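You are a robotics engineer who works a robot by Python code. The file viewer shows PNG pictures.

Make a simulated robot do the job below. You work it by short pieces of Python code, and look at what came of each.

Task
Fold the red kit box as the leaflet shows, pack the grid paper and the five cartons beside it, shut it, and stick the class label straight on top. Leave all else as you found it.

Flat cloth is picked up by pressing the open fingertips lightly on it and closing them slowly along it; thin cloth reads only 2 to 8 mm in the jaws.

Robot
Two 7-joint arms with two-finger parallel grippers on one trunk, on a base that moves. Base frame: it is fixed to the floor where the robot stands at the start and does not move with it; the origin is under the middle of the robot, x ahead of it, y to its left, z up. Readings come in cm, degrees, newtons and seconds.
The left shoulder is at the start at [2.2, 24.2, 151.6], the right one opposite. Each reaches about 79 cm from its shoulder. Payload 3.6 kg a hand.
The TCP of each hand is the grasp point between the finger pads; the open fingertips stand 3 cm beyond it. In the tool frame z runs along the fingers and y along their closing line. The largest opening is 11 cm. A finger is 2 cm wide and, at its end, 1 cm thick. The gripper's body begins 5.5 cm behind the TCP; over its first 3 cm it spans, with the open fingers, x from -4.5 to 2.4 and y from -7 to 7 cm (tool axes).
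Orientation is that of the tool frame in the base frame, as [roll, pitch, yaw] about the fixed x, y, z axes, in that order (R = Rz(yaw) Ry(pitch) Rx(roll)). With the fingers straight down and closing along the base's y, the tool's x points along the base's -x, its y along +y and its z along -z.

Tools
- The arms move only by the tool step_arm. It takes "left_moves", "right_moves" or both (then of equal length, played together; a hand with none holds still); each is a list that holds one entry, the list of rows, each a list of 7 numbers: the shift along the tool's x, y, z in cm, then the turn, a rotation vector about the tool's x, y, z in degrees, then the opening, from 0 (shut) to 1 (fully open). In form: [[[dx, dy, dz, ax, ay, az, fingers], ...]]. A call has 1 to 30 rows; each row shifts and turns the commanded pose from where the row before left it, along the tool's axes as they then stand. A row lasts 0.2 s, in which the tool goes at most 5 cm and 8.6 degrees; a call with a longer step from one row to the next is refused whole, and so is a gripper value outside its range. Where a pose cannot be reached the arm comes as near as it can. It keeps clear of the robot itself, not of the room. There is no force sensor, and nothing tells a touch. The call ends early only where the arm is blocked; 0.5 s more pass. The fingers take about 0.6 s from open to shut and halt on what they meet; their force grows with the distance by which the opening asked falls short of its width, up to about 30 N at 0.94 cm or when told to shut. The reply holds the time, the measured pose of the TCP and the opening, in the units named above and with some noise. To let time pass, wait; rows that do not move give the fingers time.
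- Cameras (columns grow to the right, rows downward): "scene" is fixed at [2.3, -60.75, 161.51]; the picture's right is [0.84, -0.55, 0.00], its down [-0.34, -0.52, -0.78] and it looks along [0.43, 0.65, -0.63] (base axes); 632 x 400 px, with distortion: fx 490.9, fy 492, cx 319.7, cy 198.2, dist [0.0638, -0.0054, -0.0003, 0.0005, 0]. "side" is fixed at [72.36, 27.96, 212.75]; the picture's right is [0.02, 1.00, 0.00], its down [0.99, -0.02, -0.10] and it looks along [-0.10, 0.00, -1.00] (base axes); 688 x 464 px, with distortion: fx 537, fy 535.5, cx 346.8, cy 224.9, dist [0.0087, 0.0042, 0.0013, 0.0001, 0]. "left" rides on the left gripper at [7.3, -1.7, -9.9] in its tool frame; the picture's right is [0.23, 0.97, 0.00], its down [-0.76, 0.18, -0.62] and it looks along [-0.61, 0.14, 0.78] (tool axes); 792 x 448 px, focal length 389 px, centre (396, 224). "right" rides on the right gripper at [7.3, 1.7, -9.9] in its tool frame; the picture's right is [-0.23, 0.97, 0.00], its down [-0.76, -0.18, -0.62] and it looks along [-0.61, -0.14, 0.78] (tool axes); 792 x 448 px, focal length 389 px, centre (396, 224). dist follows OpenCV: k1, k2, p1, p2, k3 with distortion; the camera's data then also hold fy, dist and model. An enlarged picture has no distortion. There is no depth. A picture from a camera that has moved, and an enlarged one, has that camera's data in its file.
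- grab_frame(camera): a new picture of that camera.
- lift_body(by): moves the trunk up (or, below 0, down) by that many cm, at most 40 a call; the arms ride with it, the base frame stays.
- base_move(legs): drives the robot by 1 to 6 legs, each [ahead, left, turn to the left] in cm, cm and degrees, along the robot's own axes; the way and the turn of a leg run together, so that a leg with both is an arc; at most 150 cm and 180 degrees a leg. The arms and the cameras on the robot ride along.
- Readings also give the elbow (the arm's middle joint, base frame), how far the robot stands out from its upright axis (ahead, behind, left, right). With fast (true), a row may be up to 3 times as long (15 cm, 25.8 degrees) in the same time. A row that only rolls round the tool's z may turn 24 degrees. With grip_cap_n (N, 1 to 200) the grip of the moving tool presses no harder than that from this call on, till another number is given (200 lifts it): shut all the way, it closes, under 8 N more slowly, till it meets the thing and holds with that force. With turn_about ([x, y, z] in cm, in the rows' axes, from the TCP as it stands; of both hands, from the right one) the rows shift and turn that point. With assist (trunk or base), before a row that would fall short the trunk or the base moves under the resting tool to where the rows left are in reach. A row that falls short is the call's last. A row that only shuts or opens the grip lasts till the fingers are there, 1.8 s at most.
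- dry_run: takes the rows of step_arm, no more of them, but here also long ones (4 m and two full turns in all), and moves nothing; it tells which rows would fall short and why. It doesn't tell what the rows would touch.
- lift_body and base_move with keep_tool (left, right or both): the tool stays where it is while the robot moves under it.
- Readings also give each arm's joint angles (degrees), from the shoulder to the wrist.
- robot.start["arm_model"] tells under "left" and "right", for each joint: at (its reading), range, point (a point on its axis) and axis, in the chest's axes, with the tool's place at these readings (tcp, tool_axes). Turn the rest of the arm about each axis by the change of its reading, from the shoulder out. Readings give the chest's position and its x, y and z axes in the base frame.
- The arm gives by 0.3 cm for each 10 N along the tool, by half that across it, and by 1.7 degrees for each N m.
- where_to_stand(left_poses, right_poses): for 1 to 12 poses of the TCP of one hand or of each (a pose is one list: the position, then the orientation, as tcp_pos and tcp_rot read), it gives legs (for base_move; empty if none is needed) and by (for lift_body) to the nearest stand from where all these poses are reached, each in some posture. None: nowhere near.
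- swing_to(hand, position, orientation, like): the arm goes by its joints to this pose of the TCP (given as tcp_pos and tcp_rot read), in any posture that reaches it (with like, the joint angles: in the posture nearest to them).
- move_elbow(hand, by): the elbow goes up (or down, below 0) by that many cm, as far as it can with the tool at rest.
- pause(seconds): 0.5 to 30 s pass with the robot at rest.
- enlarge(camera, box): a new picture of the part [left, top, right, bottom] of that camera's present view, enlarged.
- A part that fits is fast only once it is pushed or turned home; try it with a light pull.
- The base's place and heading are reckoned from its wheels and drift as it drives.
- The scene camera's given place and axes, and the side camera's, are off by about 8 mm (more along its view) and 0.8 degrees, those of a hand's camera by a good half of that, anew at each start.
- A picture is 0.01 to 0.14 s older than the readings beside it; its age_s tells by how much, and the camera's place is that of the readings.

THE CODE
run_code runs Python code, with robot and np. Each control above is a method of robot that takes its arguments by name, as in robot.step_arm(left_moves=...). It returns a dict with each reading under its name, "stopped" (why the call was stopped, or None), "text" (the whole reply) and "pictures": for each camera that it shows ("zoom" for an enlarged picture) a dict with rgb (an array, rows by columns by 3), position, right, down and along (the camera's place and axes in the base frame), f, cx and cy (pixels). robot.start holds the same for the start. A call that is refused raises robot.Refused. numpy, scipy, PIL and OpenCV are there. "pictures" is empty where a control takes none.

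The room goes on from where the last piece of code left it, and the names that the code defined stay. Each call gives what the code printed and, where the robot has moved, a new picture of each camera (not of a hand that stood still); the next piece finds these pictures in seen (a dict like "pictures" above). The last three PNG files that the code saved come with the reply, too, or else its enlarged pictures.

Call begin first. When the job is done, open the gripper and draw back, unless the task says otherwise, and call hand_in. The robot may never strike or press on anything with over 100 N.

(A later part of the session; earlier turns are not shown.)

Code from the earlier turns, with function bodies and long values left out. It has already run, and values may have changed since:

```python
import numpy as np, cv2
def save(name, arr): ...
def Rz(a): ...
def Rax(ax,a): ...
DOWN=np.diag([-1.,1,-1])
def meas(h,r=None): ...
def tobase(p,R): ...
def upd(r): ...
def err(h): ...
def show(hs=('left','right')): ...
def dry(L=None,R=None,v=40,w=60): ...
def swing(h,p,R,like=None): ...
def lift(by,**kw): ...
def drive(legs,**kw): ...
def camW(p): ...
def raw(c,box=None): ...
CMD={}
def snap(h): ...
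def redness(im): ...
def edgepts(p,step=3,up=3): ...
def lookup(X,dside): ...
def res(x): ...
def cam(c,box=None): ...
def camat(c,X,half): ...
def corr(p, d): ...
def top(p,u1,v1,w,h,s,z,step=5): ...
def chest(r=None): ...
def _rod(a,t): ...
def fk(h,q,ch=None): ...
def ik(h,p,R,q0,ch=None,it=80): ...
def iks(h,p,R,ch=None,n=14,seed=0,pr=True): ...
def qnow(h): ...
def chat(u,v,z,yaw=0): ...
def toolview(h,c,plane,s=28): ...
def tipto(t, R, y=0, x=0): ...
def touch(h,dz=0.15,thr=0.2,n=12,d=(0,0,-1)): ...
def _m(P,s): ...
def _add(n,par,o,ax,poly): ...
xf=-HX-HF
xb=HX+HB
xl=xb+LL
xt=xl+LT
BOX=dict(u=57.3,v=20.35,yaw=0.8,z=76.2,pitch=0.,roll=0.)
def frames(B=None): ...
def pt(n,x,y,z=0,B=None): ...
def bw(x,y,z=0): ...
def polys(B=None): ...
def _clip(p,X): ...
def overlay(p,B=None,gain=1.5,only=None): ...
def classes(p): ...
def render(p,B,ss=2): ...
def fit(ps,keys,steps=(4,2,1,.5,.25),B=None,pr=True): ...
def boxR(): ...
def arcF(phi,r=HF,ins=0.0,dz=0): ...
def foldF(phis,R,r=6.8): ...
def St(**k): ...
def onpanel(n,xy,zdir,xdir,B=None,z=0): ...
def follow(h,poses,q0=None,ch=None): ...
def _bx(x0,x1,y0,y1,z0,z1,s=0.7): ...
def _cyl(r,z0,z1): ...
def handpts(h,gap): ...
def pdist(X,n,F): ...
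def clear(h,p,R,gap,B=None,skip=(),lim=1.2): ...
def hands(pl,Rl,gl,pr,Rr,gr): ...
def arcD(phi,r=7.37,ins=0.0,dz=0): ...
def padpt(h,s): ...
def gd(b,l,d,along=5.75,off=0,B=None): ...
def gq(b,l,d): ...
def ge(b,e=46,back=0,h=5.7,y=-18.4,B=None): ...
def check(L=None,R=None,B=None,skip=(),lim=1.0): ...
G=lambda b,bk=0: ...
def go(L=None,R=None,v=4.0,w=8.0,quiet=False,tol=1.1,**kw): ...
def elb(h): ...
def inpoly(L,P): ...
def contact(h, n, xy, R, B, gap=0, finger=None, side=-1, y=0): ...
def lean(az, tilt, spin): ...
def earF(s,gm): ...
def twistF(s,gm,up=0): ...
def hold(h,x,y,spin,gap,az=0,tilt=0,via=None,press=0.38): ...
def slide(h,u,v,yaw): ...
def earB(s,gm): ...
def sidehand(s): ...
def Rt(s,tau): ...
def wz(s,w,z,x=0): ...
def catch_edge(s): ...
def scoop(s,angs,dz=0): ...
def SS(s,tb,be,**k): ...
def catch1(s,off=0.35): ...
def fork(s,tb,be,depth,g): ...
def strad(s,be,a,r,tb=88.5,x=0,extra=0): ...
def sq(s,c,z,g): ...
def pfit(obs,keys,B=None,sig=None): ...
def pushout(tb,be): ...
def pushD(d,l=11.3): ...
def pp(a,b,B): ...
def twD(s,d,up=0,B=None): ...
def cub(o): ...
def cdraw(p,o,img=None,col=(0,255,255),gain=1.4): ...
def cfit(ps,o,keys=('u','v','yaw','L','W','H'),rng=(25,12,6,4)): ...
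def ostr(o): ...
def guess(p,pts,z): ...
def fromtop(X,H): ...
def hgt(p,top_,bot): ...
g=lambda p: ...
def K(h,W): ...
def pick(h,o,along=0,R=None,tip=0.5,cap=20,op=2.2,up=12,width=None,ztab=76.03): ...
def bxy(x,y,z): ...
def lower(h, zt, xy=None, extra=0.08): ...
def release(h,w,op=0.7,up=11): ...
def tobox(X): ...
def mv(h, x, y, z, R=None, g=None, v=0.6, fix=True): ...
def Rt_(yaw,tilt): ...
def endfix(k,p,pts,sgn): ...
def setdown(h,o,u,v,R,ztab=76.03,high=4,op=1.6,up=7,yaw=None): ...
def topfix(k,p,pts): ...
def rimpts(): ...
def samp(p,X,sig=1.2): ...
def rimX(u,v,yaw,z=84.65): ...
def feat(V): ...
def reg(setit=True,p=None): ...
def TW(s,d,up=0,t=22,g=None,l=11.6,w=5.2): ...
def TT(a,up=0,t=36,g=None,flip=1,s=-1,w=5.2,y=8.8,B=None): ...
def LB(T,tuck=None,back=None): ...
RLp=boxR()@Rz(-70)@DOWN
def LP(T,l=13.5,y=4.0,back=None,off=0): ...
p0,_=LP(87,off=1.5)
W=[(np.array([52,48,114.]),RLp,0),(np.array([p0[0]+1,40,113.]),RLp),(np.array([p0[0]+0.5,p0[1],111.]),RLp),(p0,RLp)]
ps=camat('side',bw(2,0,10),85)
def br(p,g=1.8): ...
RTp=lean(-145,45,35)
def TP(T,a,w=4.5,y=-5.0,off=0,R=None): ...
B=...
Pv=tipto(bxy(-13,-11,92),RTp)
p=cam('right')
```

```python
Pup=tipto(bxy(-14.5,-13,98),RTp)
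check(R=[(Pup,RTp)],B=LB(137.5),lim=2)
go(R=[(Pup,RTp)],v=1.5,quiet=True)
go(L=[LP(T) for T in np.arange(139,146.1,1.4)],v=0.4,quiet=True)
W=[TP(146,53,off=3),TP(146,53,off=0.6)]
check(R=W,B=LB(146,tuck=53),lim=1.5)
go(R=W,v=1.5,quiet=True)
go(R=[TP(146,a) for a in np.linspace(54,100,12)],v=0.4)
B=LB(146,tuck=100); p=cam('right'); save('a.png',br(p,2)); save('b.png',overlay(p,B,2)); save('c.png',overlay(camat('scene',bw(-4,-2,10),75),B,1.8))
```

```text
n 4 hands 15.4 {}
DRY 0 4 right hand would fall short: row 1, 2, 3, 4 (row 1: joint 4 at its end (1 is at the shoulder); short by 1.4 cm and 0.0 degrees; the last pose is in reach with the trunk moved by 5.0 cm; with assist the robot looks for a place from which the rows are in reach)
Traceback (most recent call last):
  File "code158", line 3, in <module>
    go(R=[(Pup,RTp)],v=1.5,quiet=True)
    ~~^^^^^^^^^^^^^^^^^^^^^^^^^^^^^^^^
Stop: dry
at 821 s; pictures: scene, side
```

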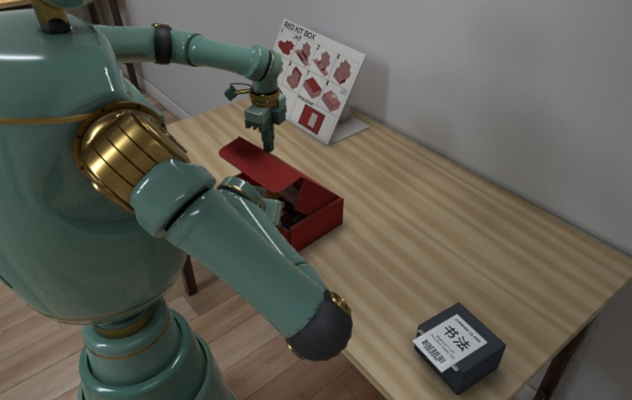

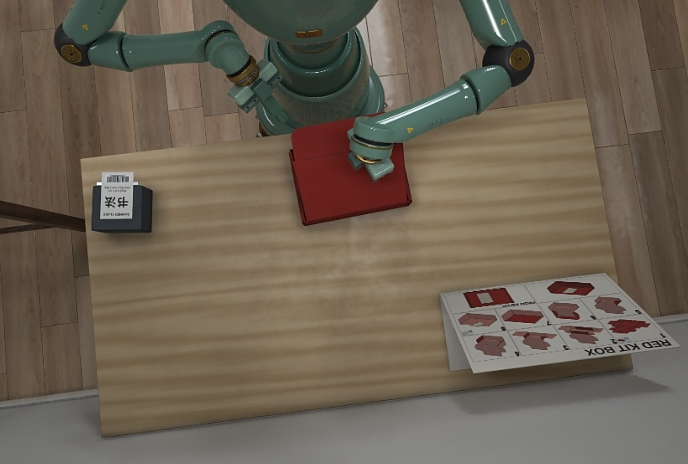

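```python
W=[(tipto(bxy(-14.3,-5,92),RTp),RTp),(tipto(bxy(-14.0,-4,96.5),RTp),RTp)]
check(R=W,B=LB(137.5,tuck=53),lim=2); dry(R=W+[TP(146,53,off=2.5),TP(146,53)])
go(R=W,v=1.5,quiet=True)
go(L=[LP(T) for T in np.arange(139,146.1,1.4)],v=0.4,quiet=True)
W=[TP(146,53,off=2.2),TP(146,53,off=0.6)]
check(R=W,B=LB(146,tuck=53),lim=1.5)
go(R=W,v=1.2,quiet=True)
go(R=[TP(146,a) for a in np.linspace(54,100,12)],v=0.4)
B=LB(146,tuck=100); p=cam('right'); save('a.png',br(p,2)); save('b.png',overlay(p,B,2)); save('c.png',overlay(camat('scene',bw(-4,-2,10),75),B,1.8))
```

```text
n 10 hands 10.5 {'r:f0-tuck': (1.9, 7)}
right hand would fall short: row 1, 2 (row 1: the arm would meet the robot's body; short by 1.0 cm and 0.0 degrees; another posture of the arm reaches the last pose; with assist the robot looks for a place from which the rows are in reach)
DRY 0 10 right hand would fall short: row 6, 7, 8, 9, 10 (row 6: the arm would meet the robot's body; short by 1.2 cm and 0.0 degrees; the last pose is in reach with the trunk moved by 5.0 cm; with assist the robot looks for a place from which the rows are in reach)
Traceback (most recent call last):
  File "code159", line 3, in <module>
    go(R=W,v=1.5,quiet=True)
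    ~~^^^^^^^^^^^^^^^^^^^^^^
Stop: dry
at 821 s; pictures: scene, side
```

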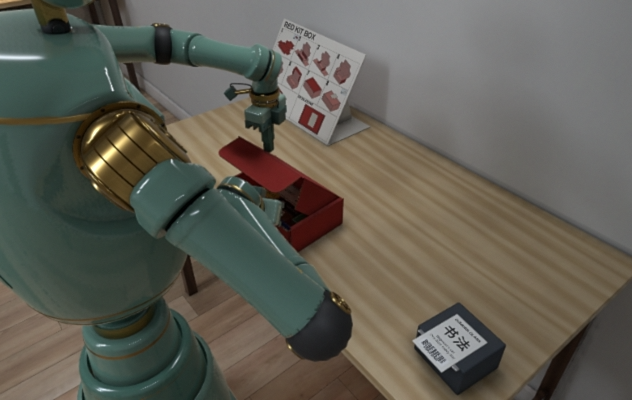

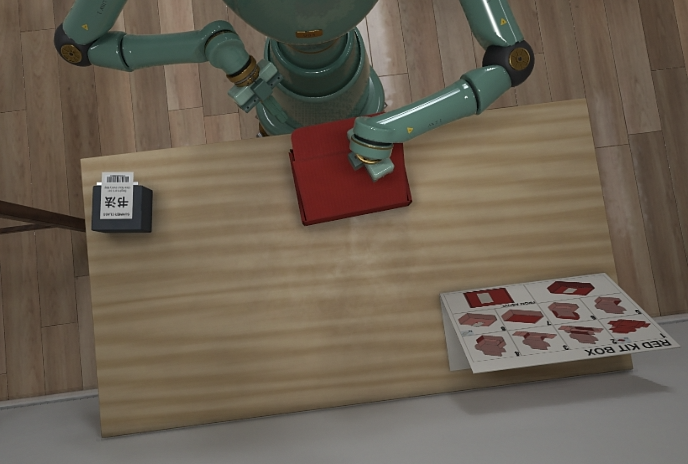

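```python
cl=[x.copy() if hasattr(x,'copy') else x for x in CMD['left']]
lift(7,keep_tool='both'); print(CMD['left'][0]-cl[0],CMD['left'][2],CMD['right'][2])
W=[(tipto(bxy(-14.3,-6,92),RTp),RTp),(tipto(bxy(-14.0,-5,96.5),RTp),RTp)]
check(R=W,B=LB(137.5,tuck=53),lim=2); dry(R=W+[TP(146,53,off=2.2),TP(146,53),TP(146,80),TP(146,107),TP(158,106)]); dry(L=[LP(T) for T in(146,160,170,181)])
```

```text
lift None [5.78, 19.76, 132.71] [-44.0, 32.3]
L p [50.57 28.54 97.7 ] tip [50.56 28.54 94.7 ] z [-0. -0. -1.] err [0. 0. 0.] 0.0 gap 0.0 q [  64   26  -80   92   99 -107   33]
R p [36.19  9.6  94.02] tip [37.84 10.92 91.89] z [ 0.55  0.44 -0.71] err [0. 0. 0.] 0.0 gap 0.0 q [ 31  48 -84 130  14 -64  72]
[ 0.02 -0.15 -0.04] 0.0 0.0
n 9 hands 10.9 {'r:f0-tuck': (1.9, 6)}
every row is in reach
every row is in reach
at 823 s; pictures: scene, side
```

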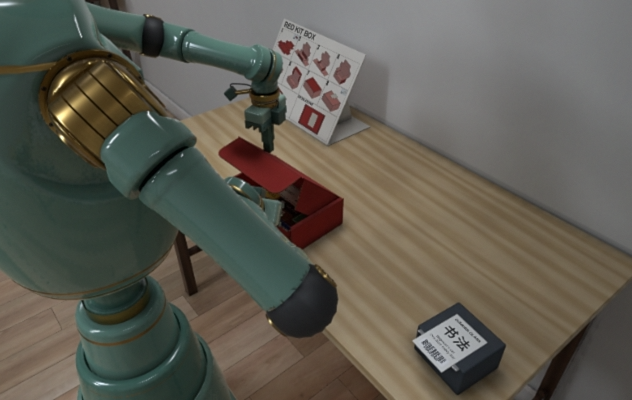

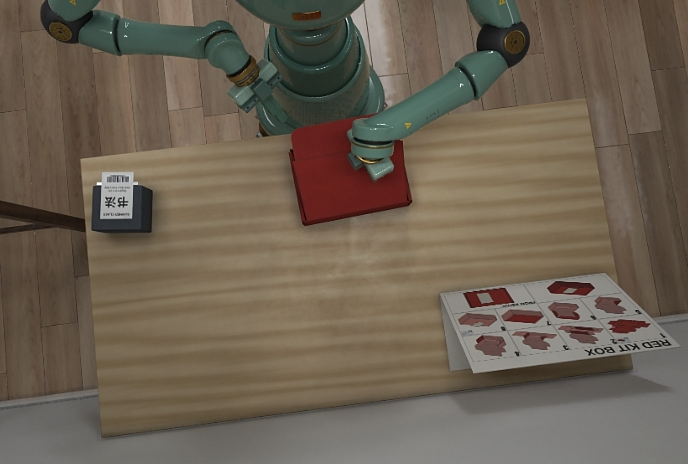

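```python
go(R=W,v=1.5,quiet=True)
go(L=[LP(T) for T in np.arange(139,146.1,1.4)],v=0.4,quiet=True)
W=[TP(146,53,off=2.2),TP(146,53,off=0.6)]
check(R=W,B=LB(146,tuck=53),lim=1.5)
go(R=W,v=1.2,quiet=True)
go(R=[TP(146,a) for a in np.linspace(54,100,12)],v=0.4)
B=LB(146,tuck=100); p=cam('right'); save('a.png',br(p,2)); save('b.png',overlay(p,B,2)); save('c.png',overlay(camat('scene',bw(-4,-2,10),75),B,1.8))
```

```text
n 5 hands 7.4 {'r:f1-tuck': (0.9, 4), 'r:f0-tuck': (0.7, 4)}
R p [42.6  18.03 92.68] tip [44.25 19.37 90.57] z [ 0.55  0.45 -0.7 ] err [0.15 0.1  0.28] 0.4 gap 0.0 q [ 36  30 -81 113  21 -66  69]
at 831 s; pictures: scene, right, left, side, a.png, b.png, c.png
```

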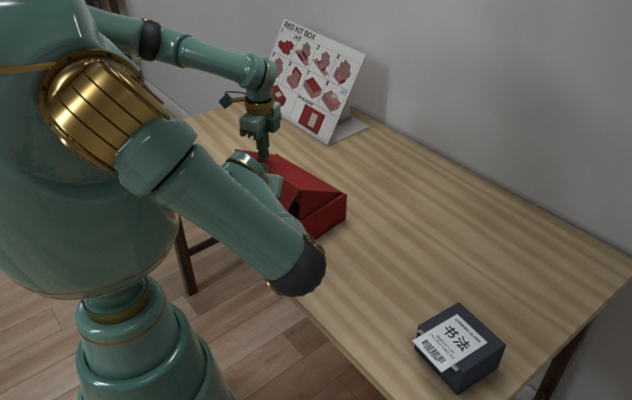

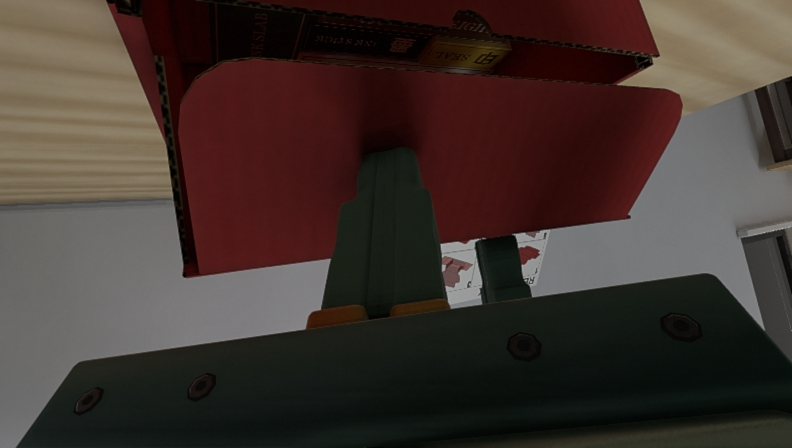

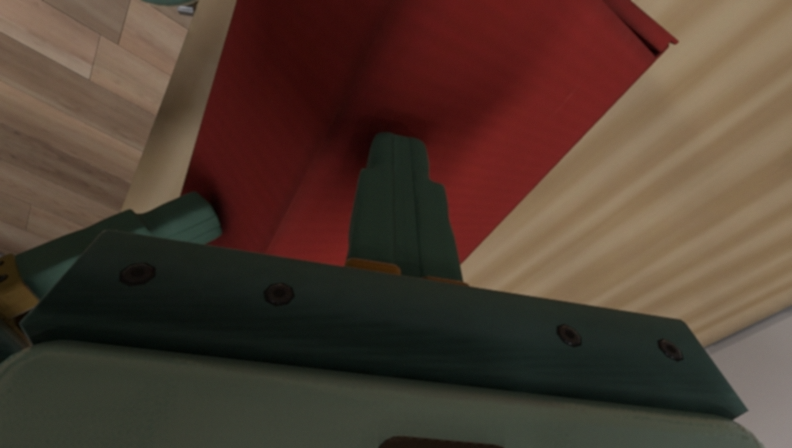

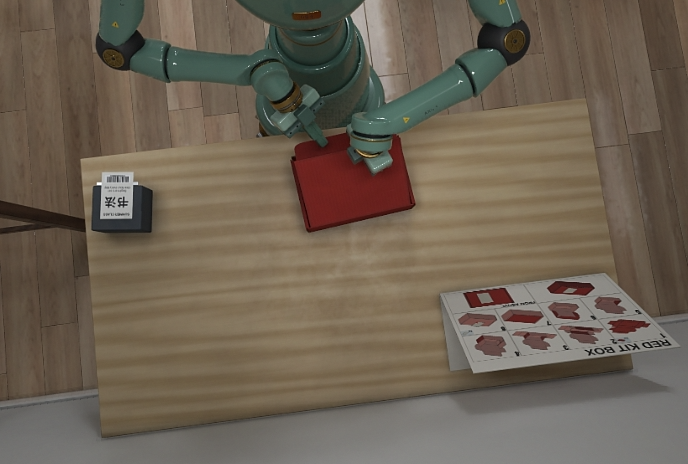

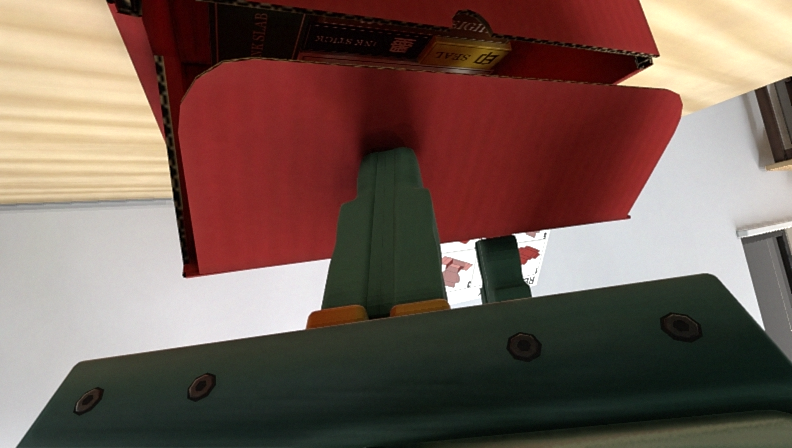

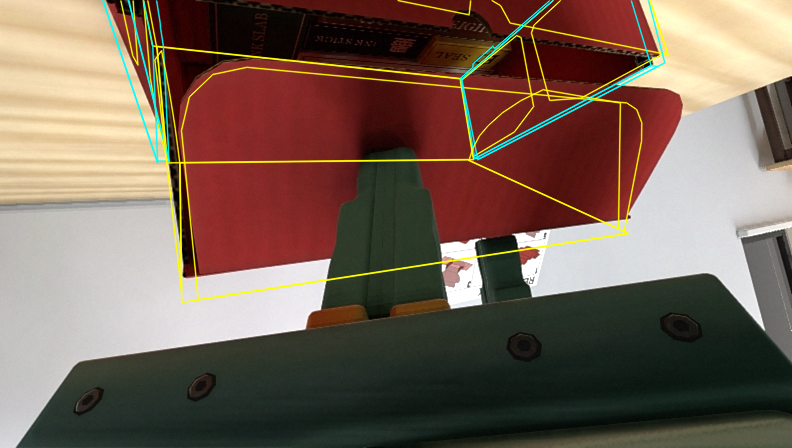

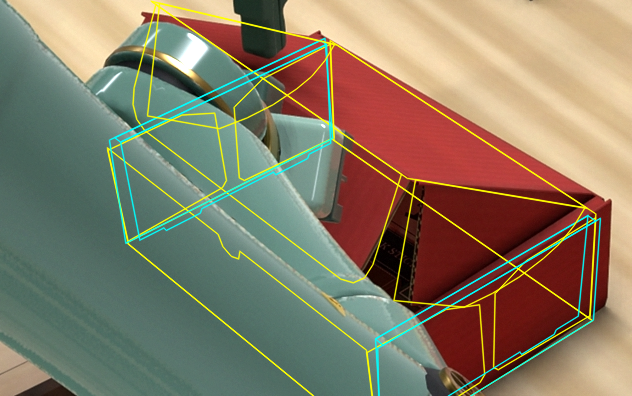

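```python
pR_=p; pS=camat('scene',bw(-4,-2,10),75); ps=camat('side',bw(1,0,9),85); pL_=cam('left')
save('a.png',br(ps,1.7)); save('b.png',br(pS,1.8))
```

```text
at 831 s; pictures: a.png, b.png
```

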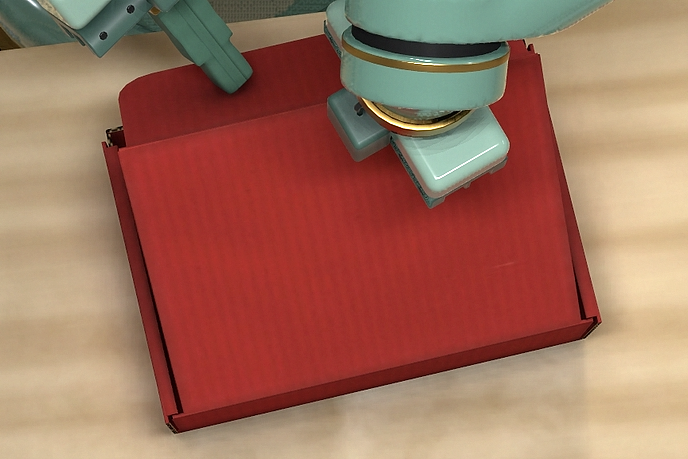

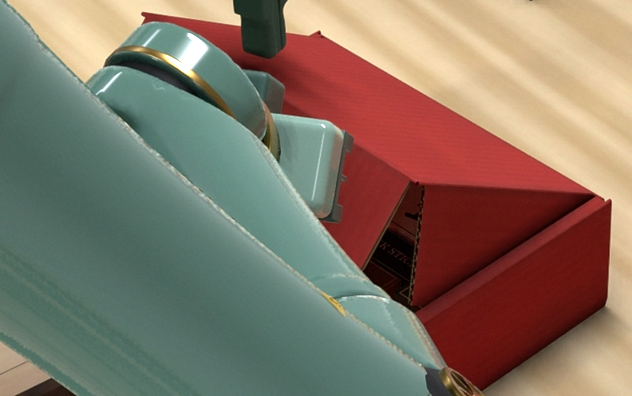

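```python
obs=[(ps,'sR',-8.78,-21.65,(104,143)),(ps,'sR',8.78,-21.65,(166,417)),(ps,'sL',8.78,21.65,(600,319)),(ps,'sL',-8.78,21.65,(532,45)),
(ps,'lid',xl,-12.25,(119,149)),(ps,'front',xf,-13.05,(107,131)),(ps,'lid',xb,-12.25,(181,416)),(ps,'lid',xb,12.25,(583,319)),
(pS,'lid',xl,-12.25,(414,182)),(pS,'lid',xl,12.25,(142,14)),(pS,'sR',8.78,-21.65,(608,201)),(pS,'sR',8.78,-13.25,(604,304)),
(pR_,'lid',xl,-12.25,(184,275)),(pR_,'lid',xl,12.25,(631,216)),(pR_,'front',xf,13.05,(659,56)),(pR_,'tuck',xt,-9.75,(232,59)),(pR_,'tuck',xt,9.75,(660,88)),(pR_,'front',xf,-1.1,(453,27)),(pR_,'front',xf,1.1,(497,36))]
B=pfit(obs,['u','v','yaw','back','lid','tuck','front'],B=LB(148,tuck=90))
BOX.update(B); print('T',B['back']+B['lid'],'tuck tip',tobox(pt('tuck',xt,0)))
for h in('left','right'):
    pm,Rm=meas(h); print(h,tobox(pm+3*Rm[:,2]),clear(h,pm,Rm,0,B,(),1.5))
save('a.png',overlay(ps,B,1.6)); save('b.png',overlay(pR_,B,1.9))
```

```text
res cm [0.3  0.33 0.16 0.12 0.14 0.07 0.18 0.32 0.12 0.16 0.1  0.26 0.13 0.26 0.24 0.57 0.07 0.15 0.08]
{'u': 52.5, 'v': 25.29, 'yaw': 6.65, 'z': 76.2, 'front': 86.21, 'back': 90.55, 'lid': 58.82, 'tuck': 83.57, 'feL': 90.0, 'beL': 90.0, 'sL': 89.0, 'bL': 90.0, 'iL': 90.0, 'dL': 90.8, 'feR': 88.0, 'beR': 90.0, 'sR': 88.0, 'bR': 90.0, 'iR': 90.0, 'dR': 89.3}
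T 149.3698355319944 tuck tip [-10.58  -0.    10.88]
left [-2.95  3.7  16.96] ['f1-lid 1.4', 'f0-lid 0.9']
right [-8.88 -4.92 14.37] ['f1-tuck 0.7', 'f0-tuck 0.3']
at 831 s; pictures: a.png, b.png
```

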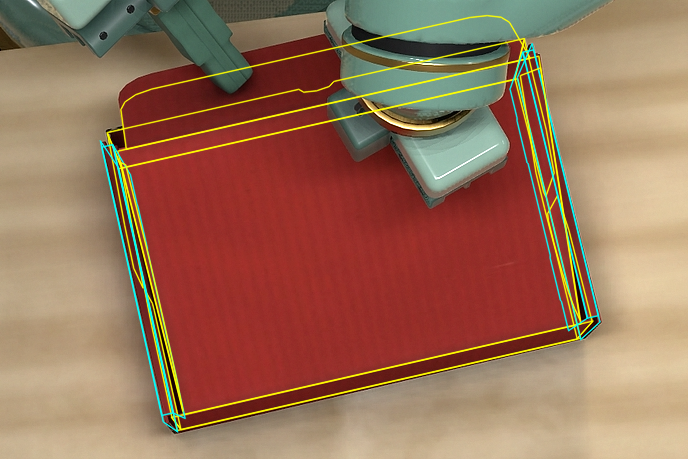

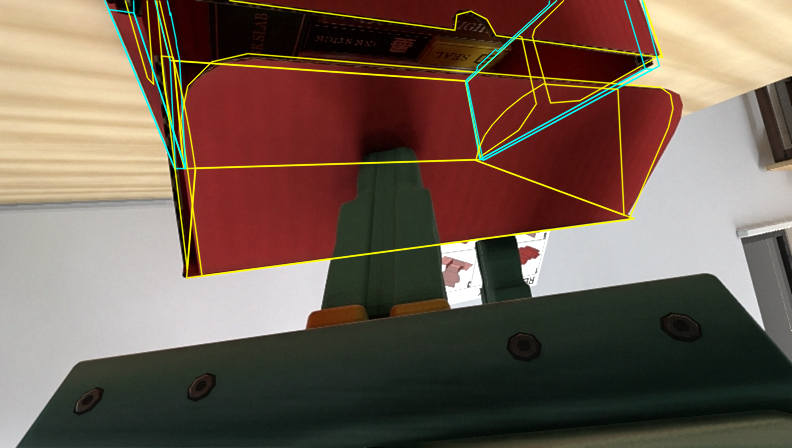

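```python
BOX.update(back=90,lid=59.4,tuck=80)
Rs=lean(90,20,0); g=7.0
def stop(x,z=5.0,y=-2.5): return tipto(bw(x,y,z),Rs)
pl=CMD['left'][0]
Wl=[(pl+[1,0,4],None),(stop(10.9,17),Rs,g/11),(stop(10.9),Rs),(stop(9.95),Rs)]
check(L=Wl,lim=2); dry(L=Wl)
r=robot.where_to_stand(left_poses=[sum(map(list,tobase(stop(10.9),Rs)),[])],right_poses=[sum(map(list,tobase(*meas('right'))),[])]); print(r['text'])
```

```text
n 25 hands 7.6 {'l:f1-back': (0.2, 24), 'l:f1-lid': (0.3, 24), 'l:f0-back': (0.2, 24), 'l:f0-lid': (0.3, 24), 'l:rail-lid': (1.7, 24)}
left hand would fall short: row 4, 5 (row 4: the arm is stretched; short by 3.3 cm and 0.0 degrees; the last pose is in reach with the trunk moved by -10.0 cm; with assist the robot looks for a place from which the rows are in reach)
legs: [[0.0, 0.0, -15.0]]
by: -20.0
at 831 s; pictures: scene, side
```

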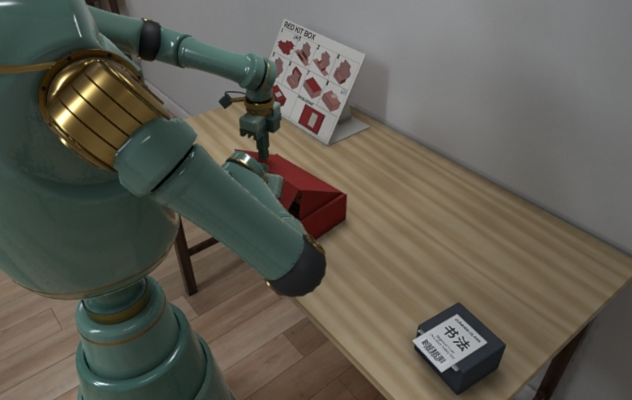

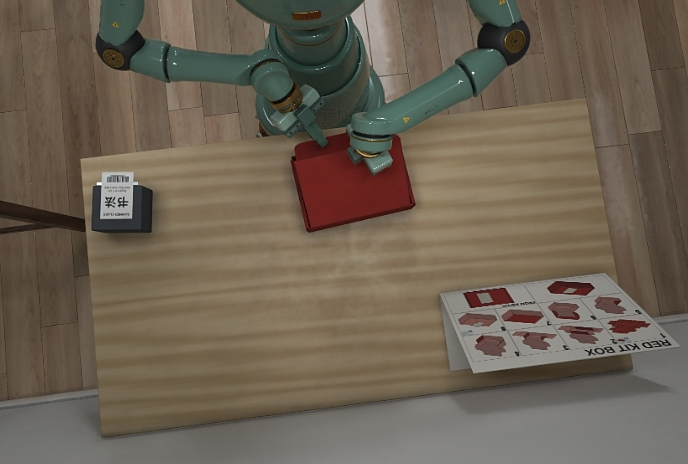

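```python
lift(-8,keep_tool='both')
pl=CMD['left'][0]
Wl=[(pl+[1,0,4],None),(stop(10.9,17),Rs,g/11),(stop(10.9,5.5),Rs),(stop(9.95,5.5),Rs)]
check(L=Wl,lim=2); dry(L=Wl)
def LB(T,tuck=None,back=None): return St(back=90,lid=T-90,tuck=BOX['tuck'] if tuck is None else tuck)
RTp=CMD['right'][1].copy()
pm=CMD['right'][0]
for w in(3.4,3.7,4.0): print(w,TP(149.4,80,w=w,y=-4.9)[0]-pm)
dry(R=[TP(149.4,90,w=3.7),TP(149.4,104,w=3.7),TP(158,104,w=3.7)])
save('a.png',overlay(cam('right'),BOX,1.9))
```

```text
lift None [7.53, 19.88, 124.77] [-36.0, 40.3]
L p [49.17 28.56 96.12] tip [49.17 28.56 93.12] z [-0. -0. -1.] err [0. 0. 0.] 0.0 gap 0.0 q [  74   30  -80  105  109 -114   46]
R p [42.62 17.83 92.54] tip [44.28 19.17 90.43] z [ 0.55  0.44 -0.7 ] err [0. 0. 0.] 0.0 gap 0.0 q [ 41  31 -77 128  34 -84  73]
n 25 hands 7.5 {'l:f1-back': (0.2, 24), 'l:f1-lid': (0.3, 24), 'l:f0-back': (0.2, 24), 'l:f0-lid': (0.3, 24)}
every row is in reach
3.4 [0.33 0.27 0.52]
3.7 [0.14 0.24 0.3 ]
4.0 [-0.06  0.22  0.07]
every row is in reach
at 833 s; pictures: scene, side, a.png
```

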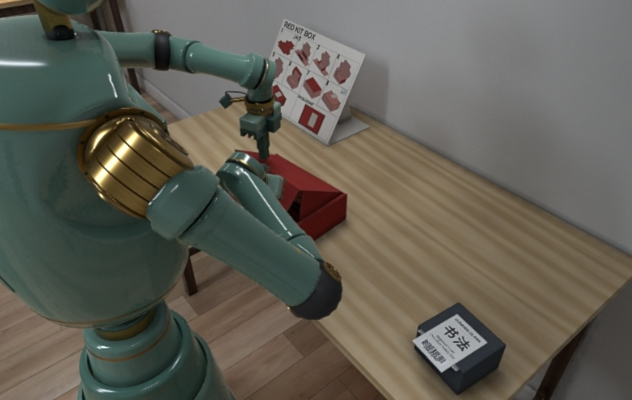

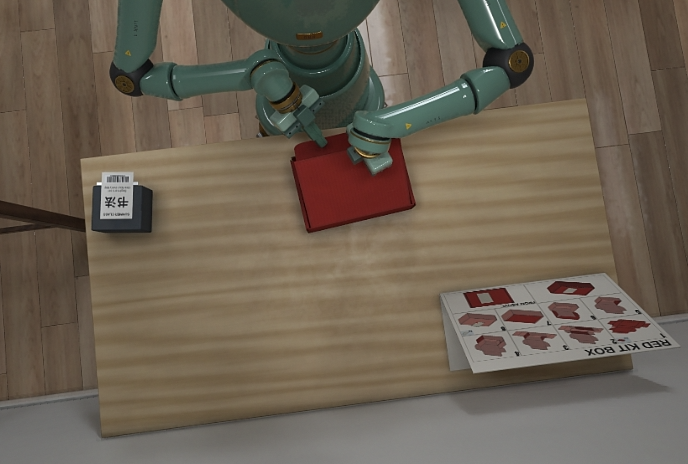

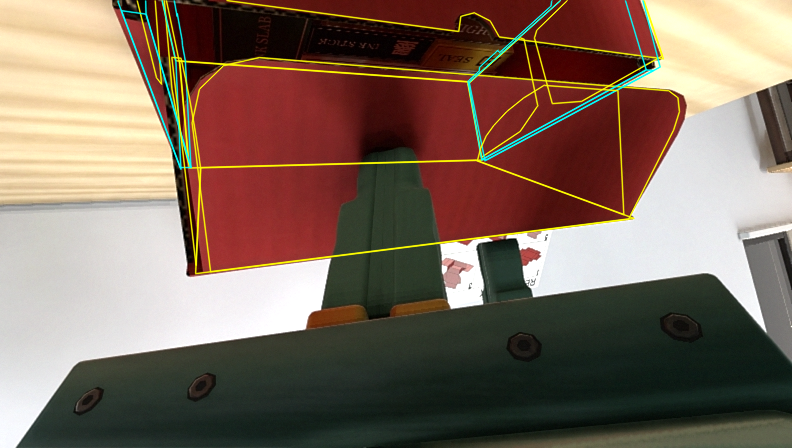

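```python
go(L=Wl[:2],v=2.5,quiet=True); go(L=Wl[2:3],v=1.5,quiet=True); go(L=Wl[3:],v=0.3)
go(R=[TP(149.4,a,w=4.1,y=-5.1) for a in np.linspace(82,100,7)],v=0.25)
B=LB(149.4,tuck=100); p=cam('right'); save('a.png',br(p,2)); save('b.png',overlay(p,B,2))
ps=camat('side',bw(1,0,9),85); save('c.png',overlay(ps,B,1.6))
```

```text
L p [62.68 25.1  84.55] tip [62.81 24.1  81.72] z [ 0.04 -0.33 -0.94] err [0.13 0.12 0.03] 0.5 gap 7.0 q [ 65  14 -74  55  97 -77  64]
R p [43.09 18.02 91.82] tip [44.74 19.36 89.71] z [ 0.55  0.45 -0.7 ] err [-0.19  0.08  0.04] 0.3 gap 0.0 q [ 41  30 -77 126  33 -82  72]
at 841 s; pictures: scene, right, left, side, a.png, b.png, c.png
```

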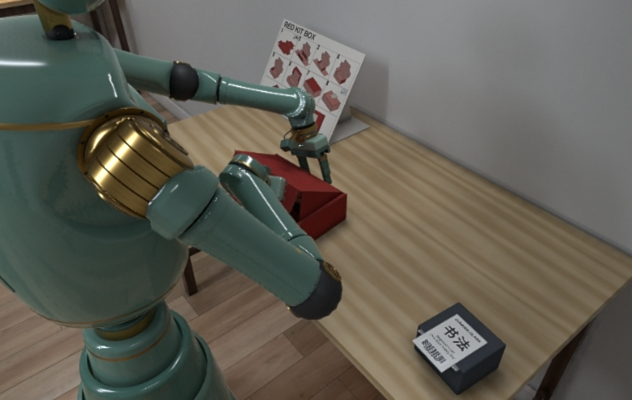

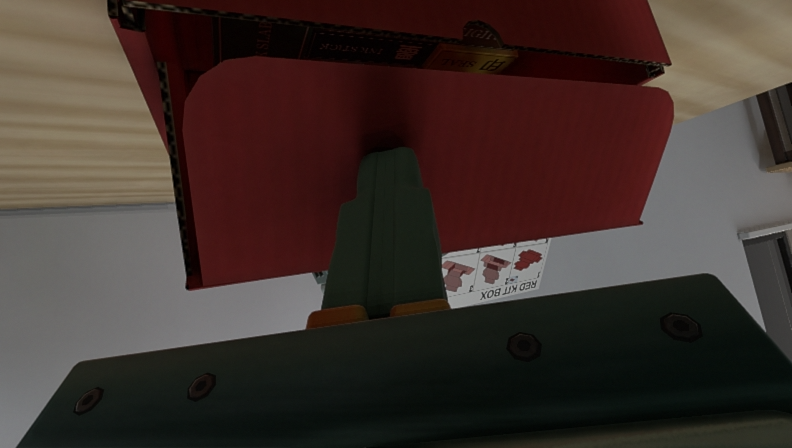

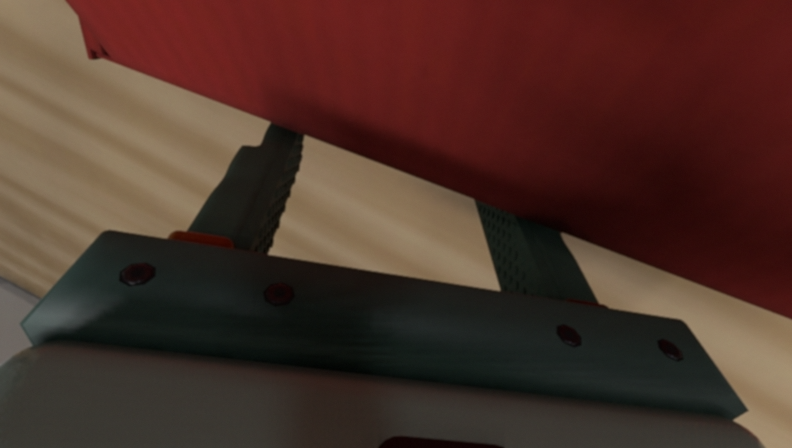

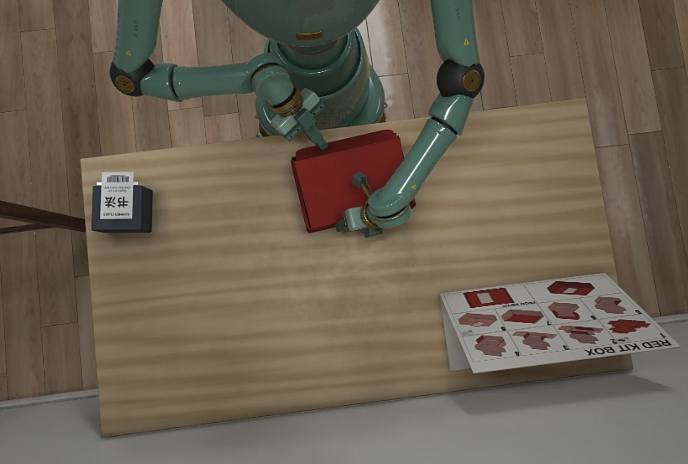

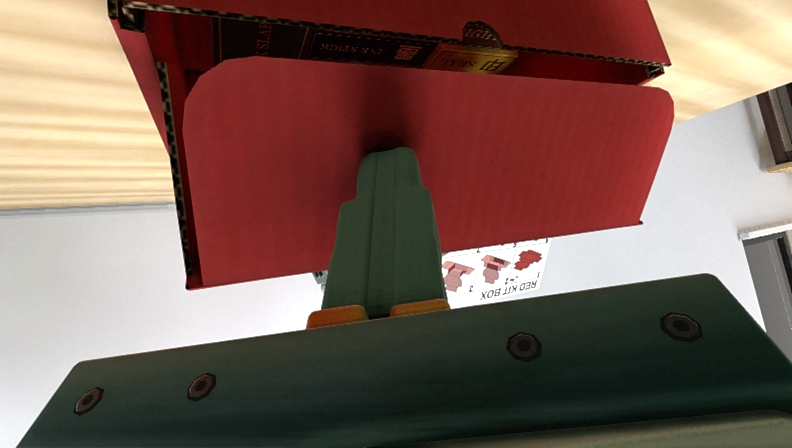

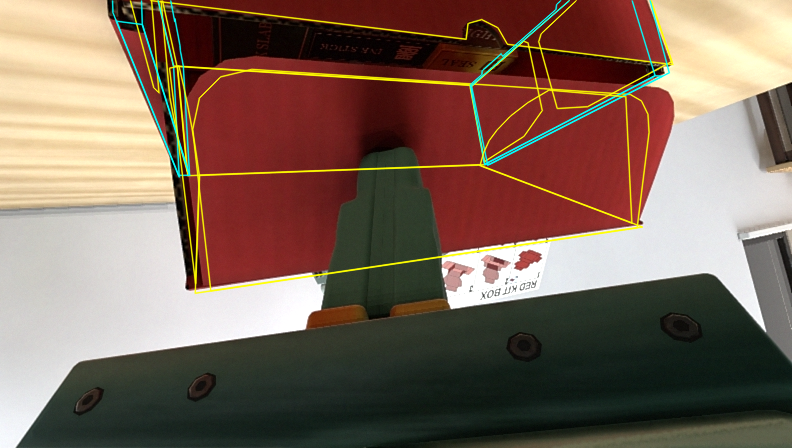

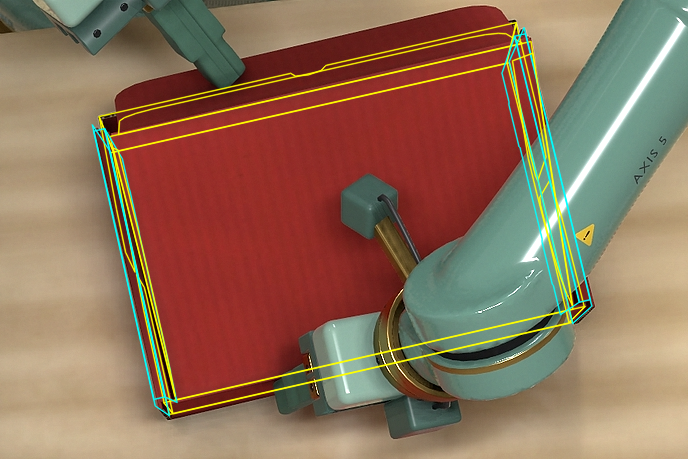

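```python
bx=boxR()@[1,0,0]
P=CMD['right'][0].copy()
go(R=[(P+bx*0.8+[0,0,-0.15],None)],v=0.15); show(['left'])
pR_=cam('right'); save('a.png',br(pR_,2)); ps=camat('side',bw(-7,0,9),65); save('b.png',br(ps,1.8)); pS=camat('scene',bw(-6,-10,10),40); save('c.png',br(pS,2))
```

```text
R p [43.88 18.03 91.83] tip [45.53 19.37 89.72] z [ 0.55  0.45 -0.7 ] err [-0.2 -0.   0.2] 0.3 gap 0.0 q [ 42  30 -77 125  34 -81  71]
L p [62.68 25.13 84.56] tip [62.8  24.13 81.73] z [ 0.04 -0.33 -0.94] err [0.12 0.15 0.04] 0.5 gap 7.01 q [ 65  14 -74  55  97 -77  64]
at 843 s; pictures: scene, right, side, a.png, b.png, c.png
```

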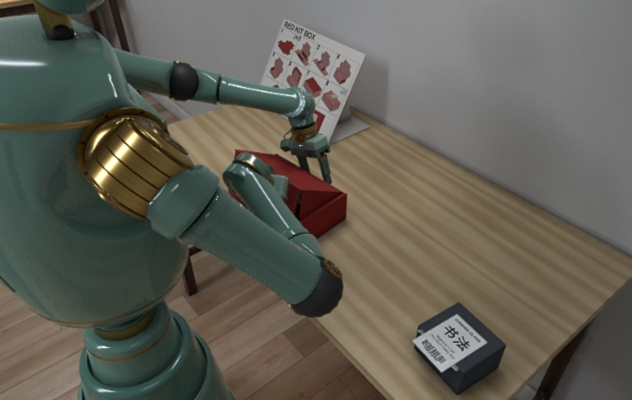

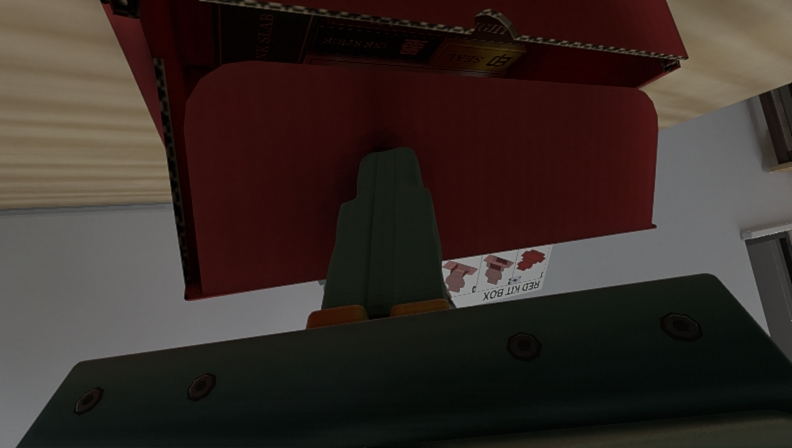

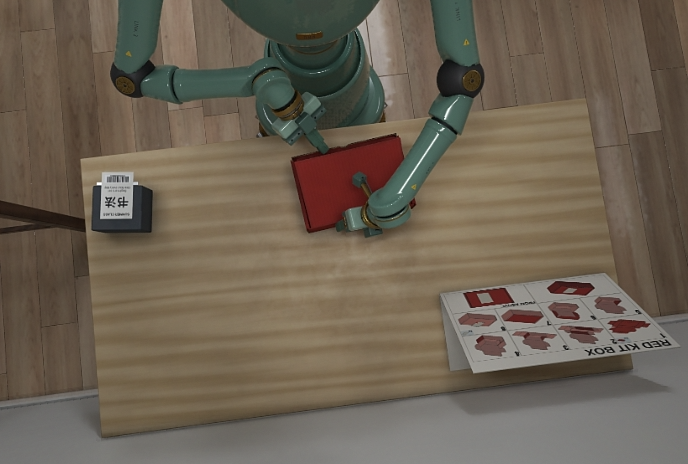

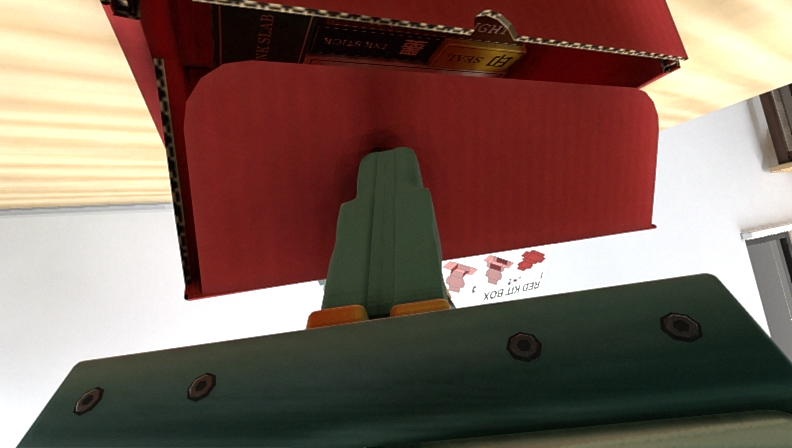

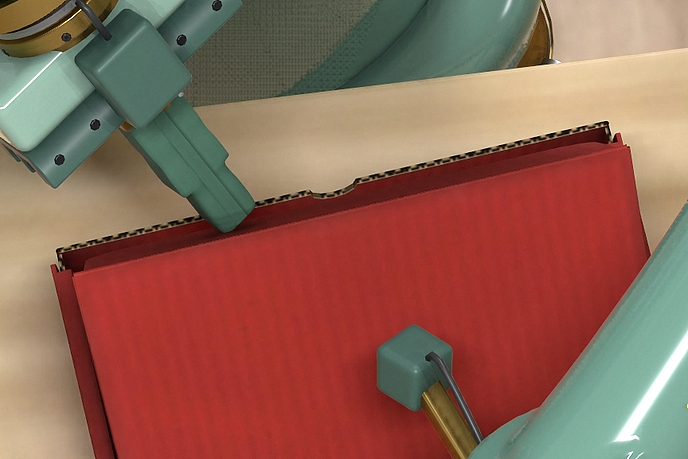

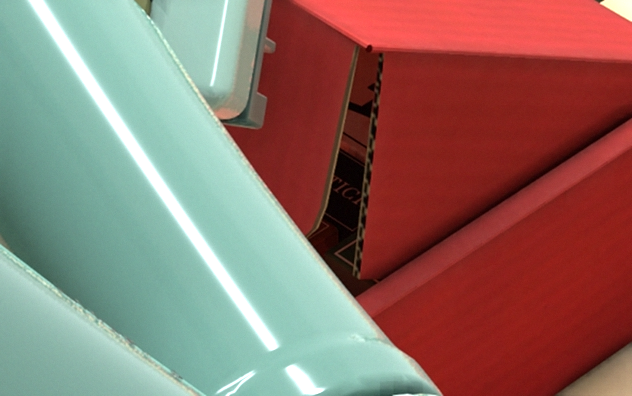

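```python
def swingpt(h,deg):
    P,R=CMD[h][0],CMD[h][1]; t=P+3*R[:,2]; H=bw(8.7,0,8.35); Q=Rax(boxR()@[0,-1,0],deg)
    return (P+(H+Q@(t-H)-t),R)
print(swingpt('right',5)[0]-CMD['right'][0])
go(R=[swingpt('right',d) for d in(1,2,3,4,5)],v=0.3)
save('a.png',br(cam('right'),2))
ok=abs(err('right')[0][2])<0.45
if ok: go(R=[swingpt('right',d) for d in(1,2,3,4,5)],v=0.3)
save('b.png',br(cam('right'),2)); ps=camat('side',bw(-7,0,9),65); save('c.png',br(ps,1.8))
pm,Rm=meas('right'); print(tobox(pm+3*Rm[:,2]),clear('right',pm,Rm,0,LB(160,tuck=101),(),1.5))
```

```text
[-0.37 -0.04 -1.42]
R p [43.65 17.94 90.49] tip [45.3  19.29 88.38] z [ 0.55  0.45 -0.7 ] err [-0.06 -0.05  0.28] 0.3 gap 0.0 q [ 40  30 -78 123  31 -78  70]
R p [43.2  18.03 88.79] tip [44.86 19.38 86.68] z [ 0.55  0.45 -0.7 ] err [-0.26  0.08  0.03] 0.2 gap 0.0 q [ 39  30 -78 121  28 -76  70]
[-8.28 -4.99 10.48] ['f1-tuck 0.0', 'f0-tuck 0.0']
at 845 s; pictures: scene, right, side, a.png, b.png, c.png
```

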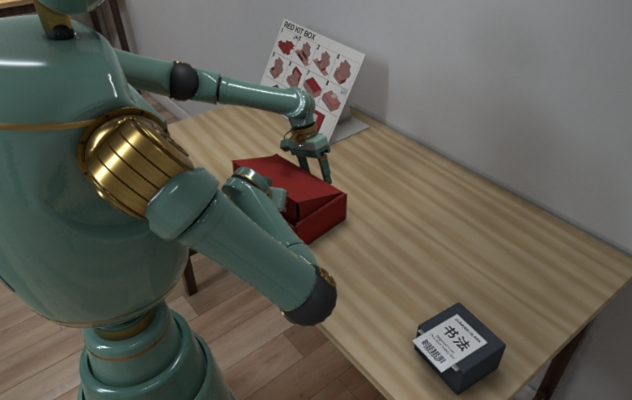

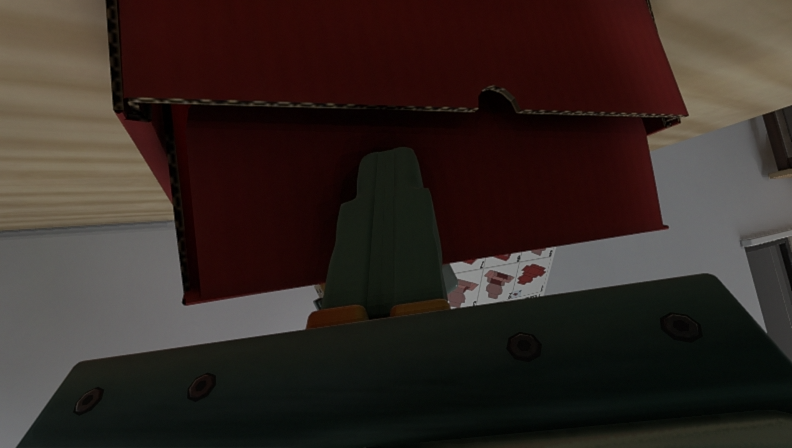

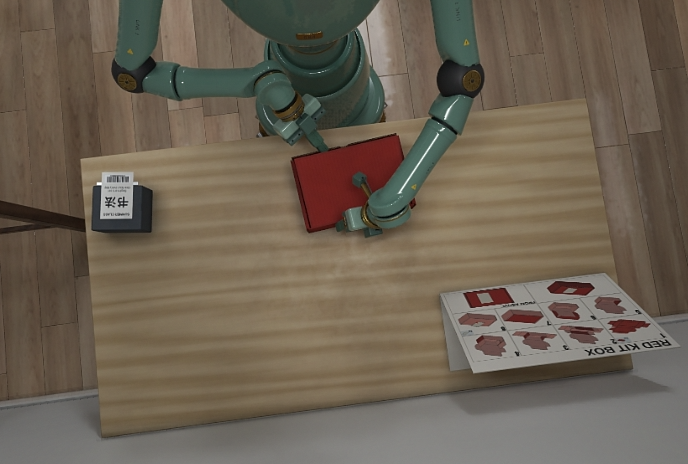

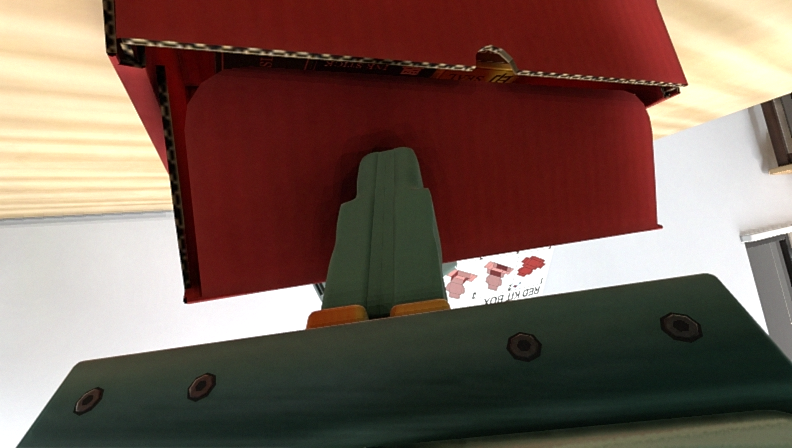

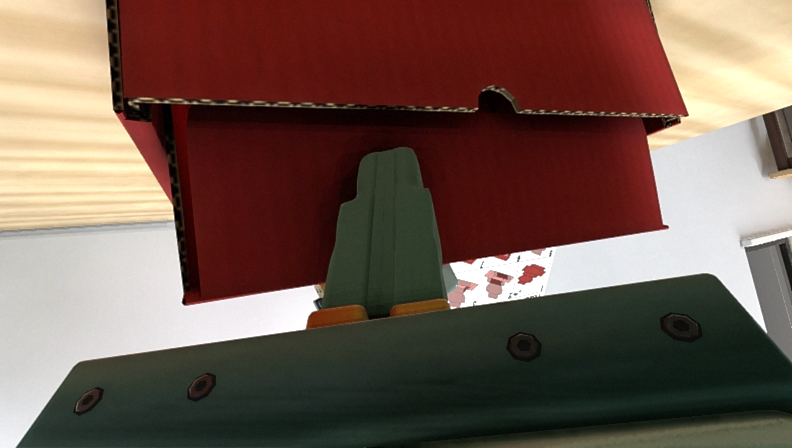

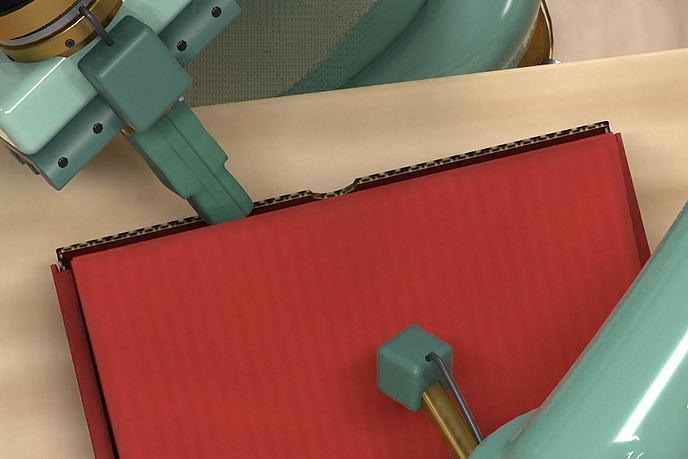

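```python
go(R=[swingpt('right',d) for d in(1,2)],v=0.3,quiet=True)
BOX.update(u=52.65,back=90,lid=72,tuck=100)
RLp=boxR()@Rz(-70)@DOWN
LP.__defaults__=(13.5,3.0,None,0)
Wl=[(stop(11.2,5.5),Rs),(stop(11.2,15),Rs),(LP(162,off=4)[0],RLp,0),LP(162,off=0.8)]
check(L=Wl,lim=1.0)
go(L=Wl[:1],v=0.3,quiet=True); go(L=Wl[1:3],v=2,quiet=True); go(L=Wl[3:],v=0.8)
save('a.png',overlay(cam('right'),BOX,2)); ps=camat('side',bw(0,0,9),85); save('b.png',overlay(ps,BOX,1.6))
```

```text
n 24 hands 6.0 {'l:f0-lid': (0.9, 23)}
L p [48.52 27.81 93.14] tip [48.51 27.83 90.14] z [-0.    0.01 -1.  ] err [-0.08 -0.03  0.16] 0.3 gap 0.02 q [  72   28  -83  104  104 -110   48]
at 852 s; pictures: scene, right, left, side, a.png, b.png
```

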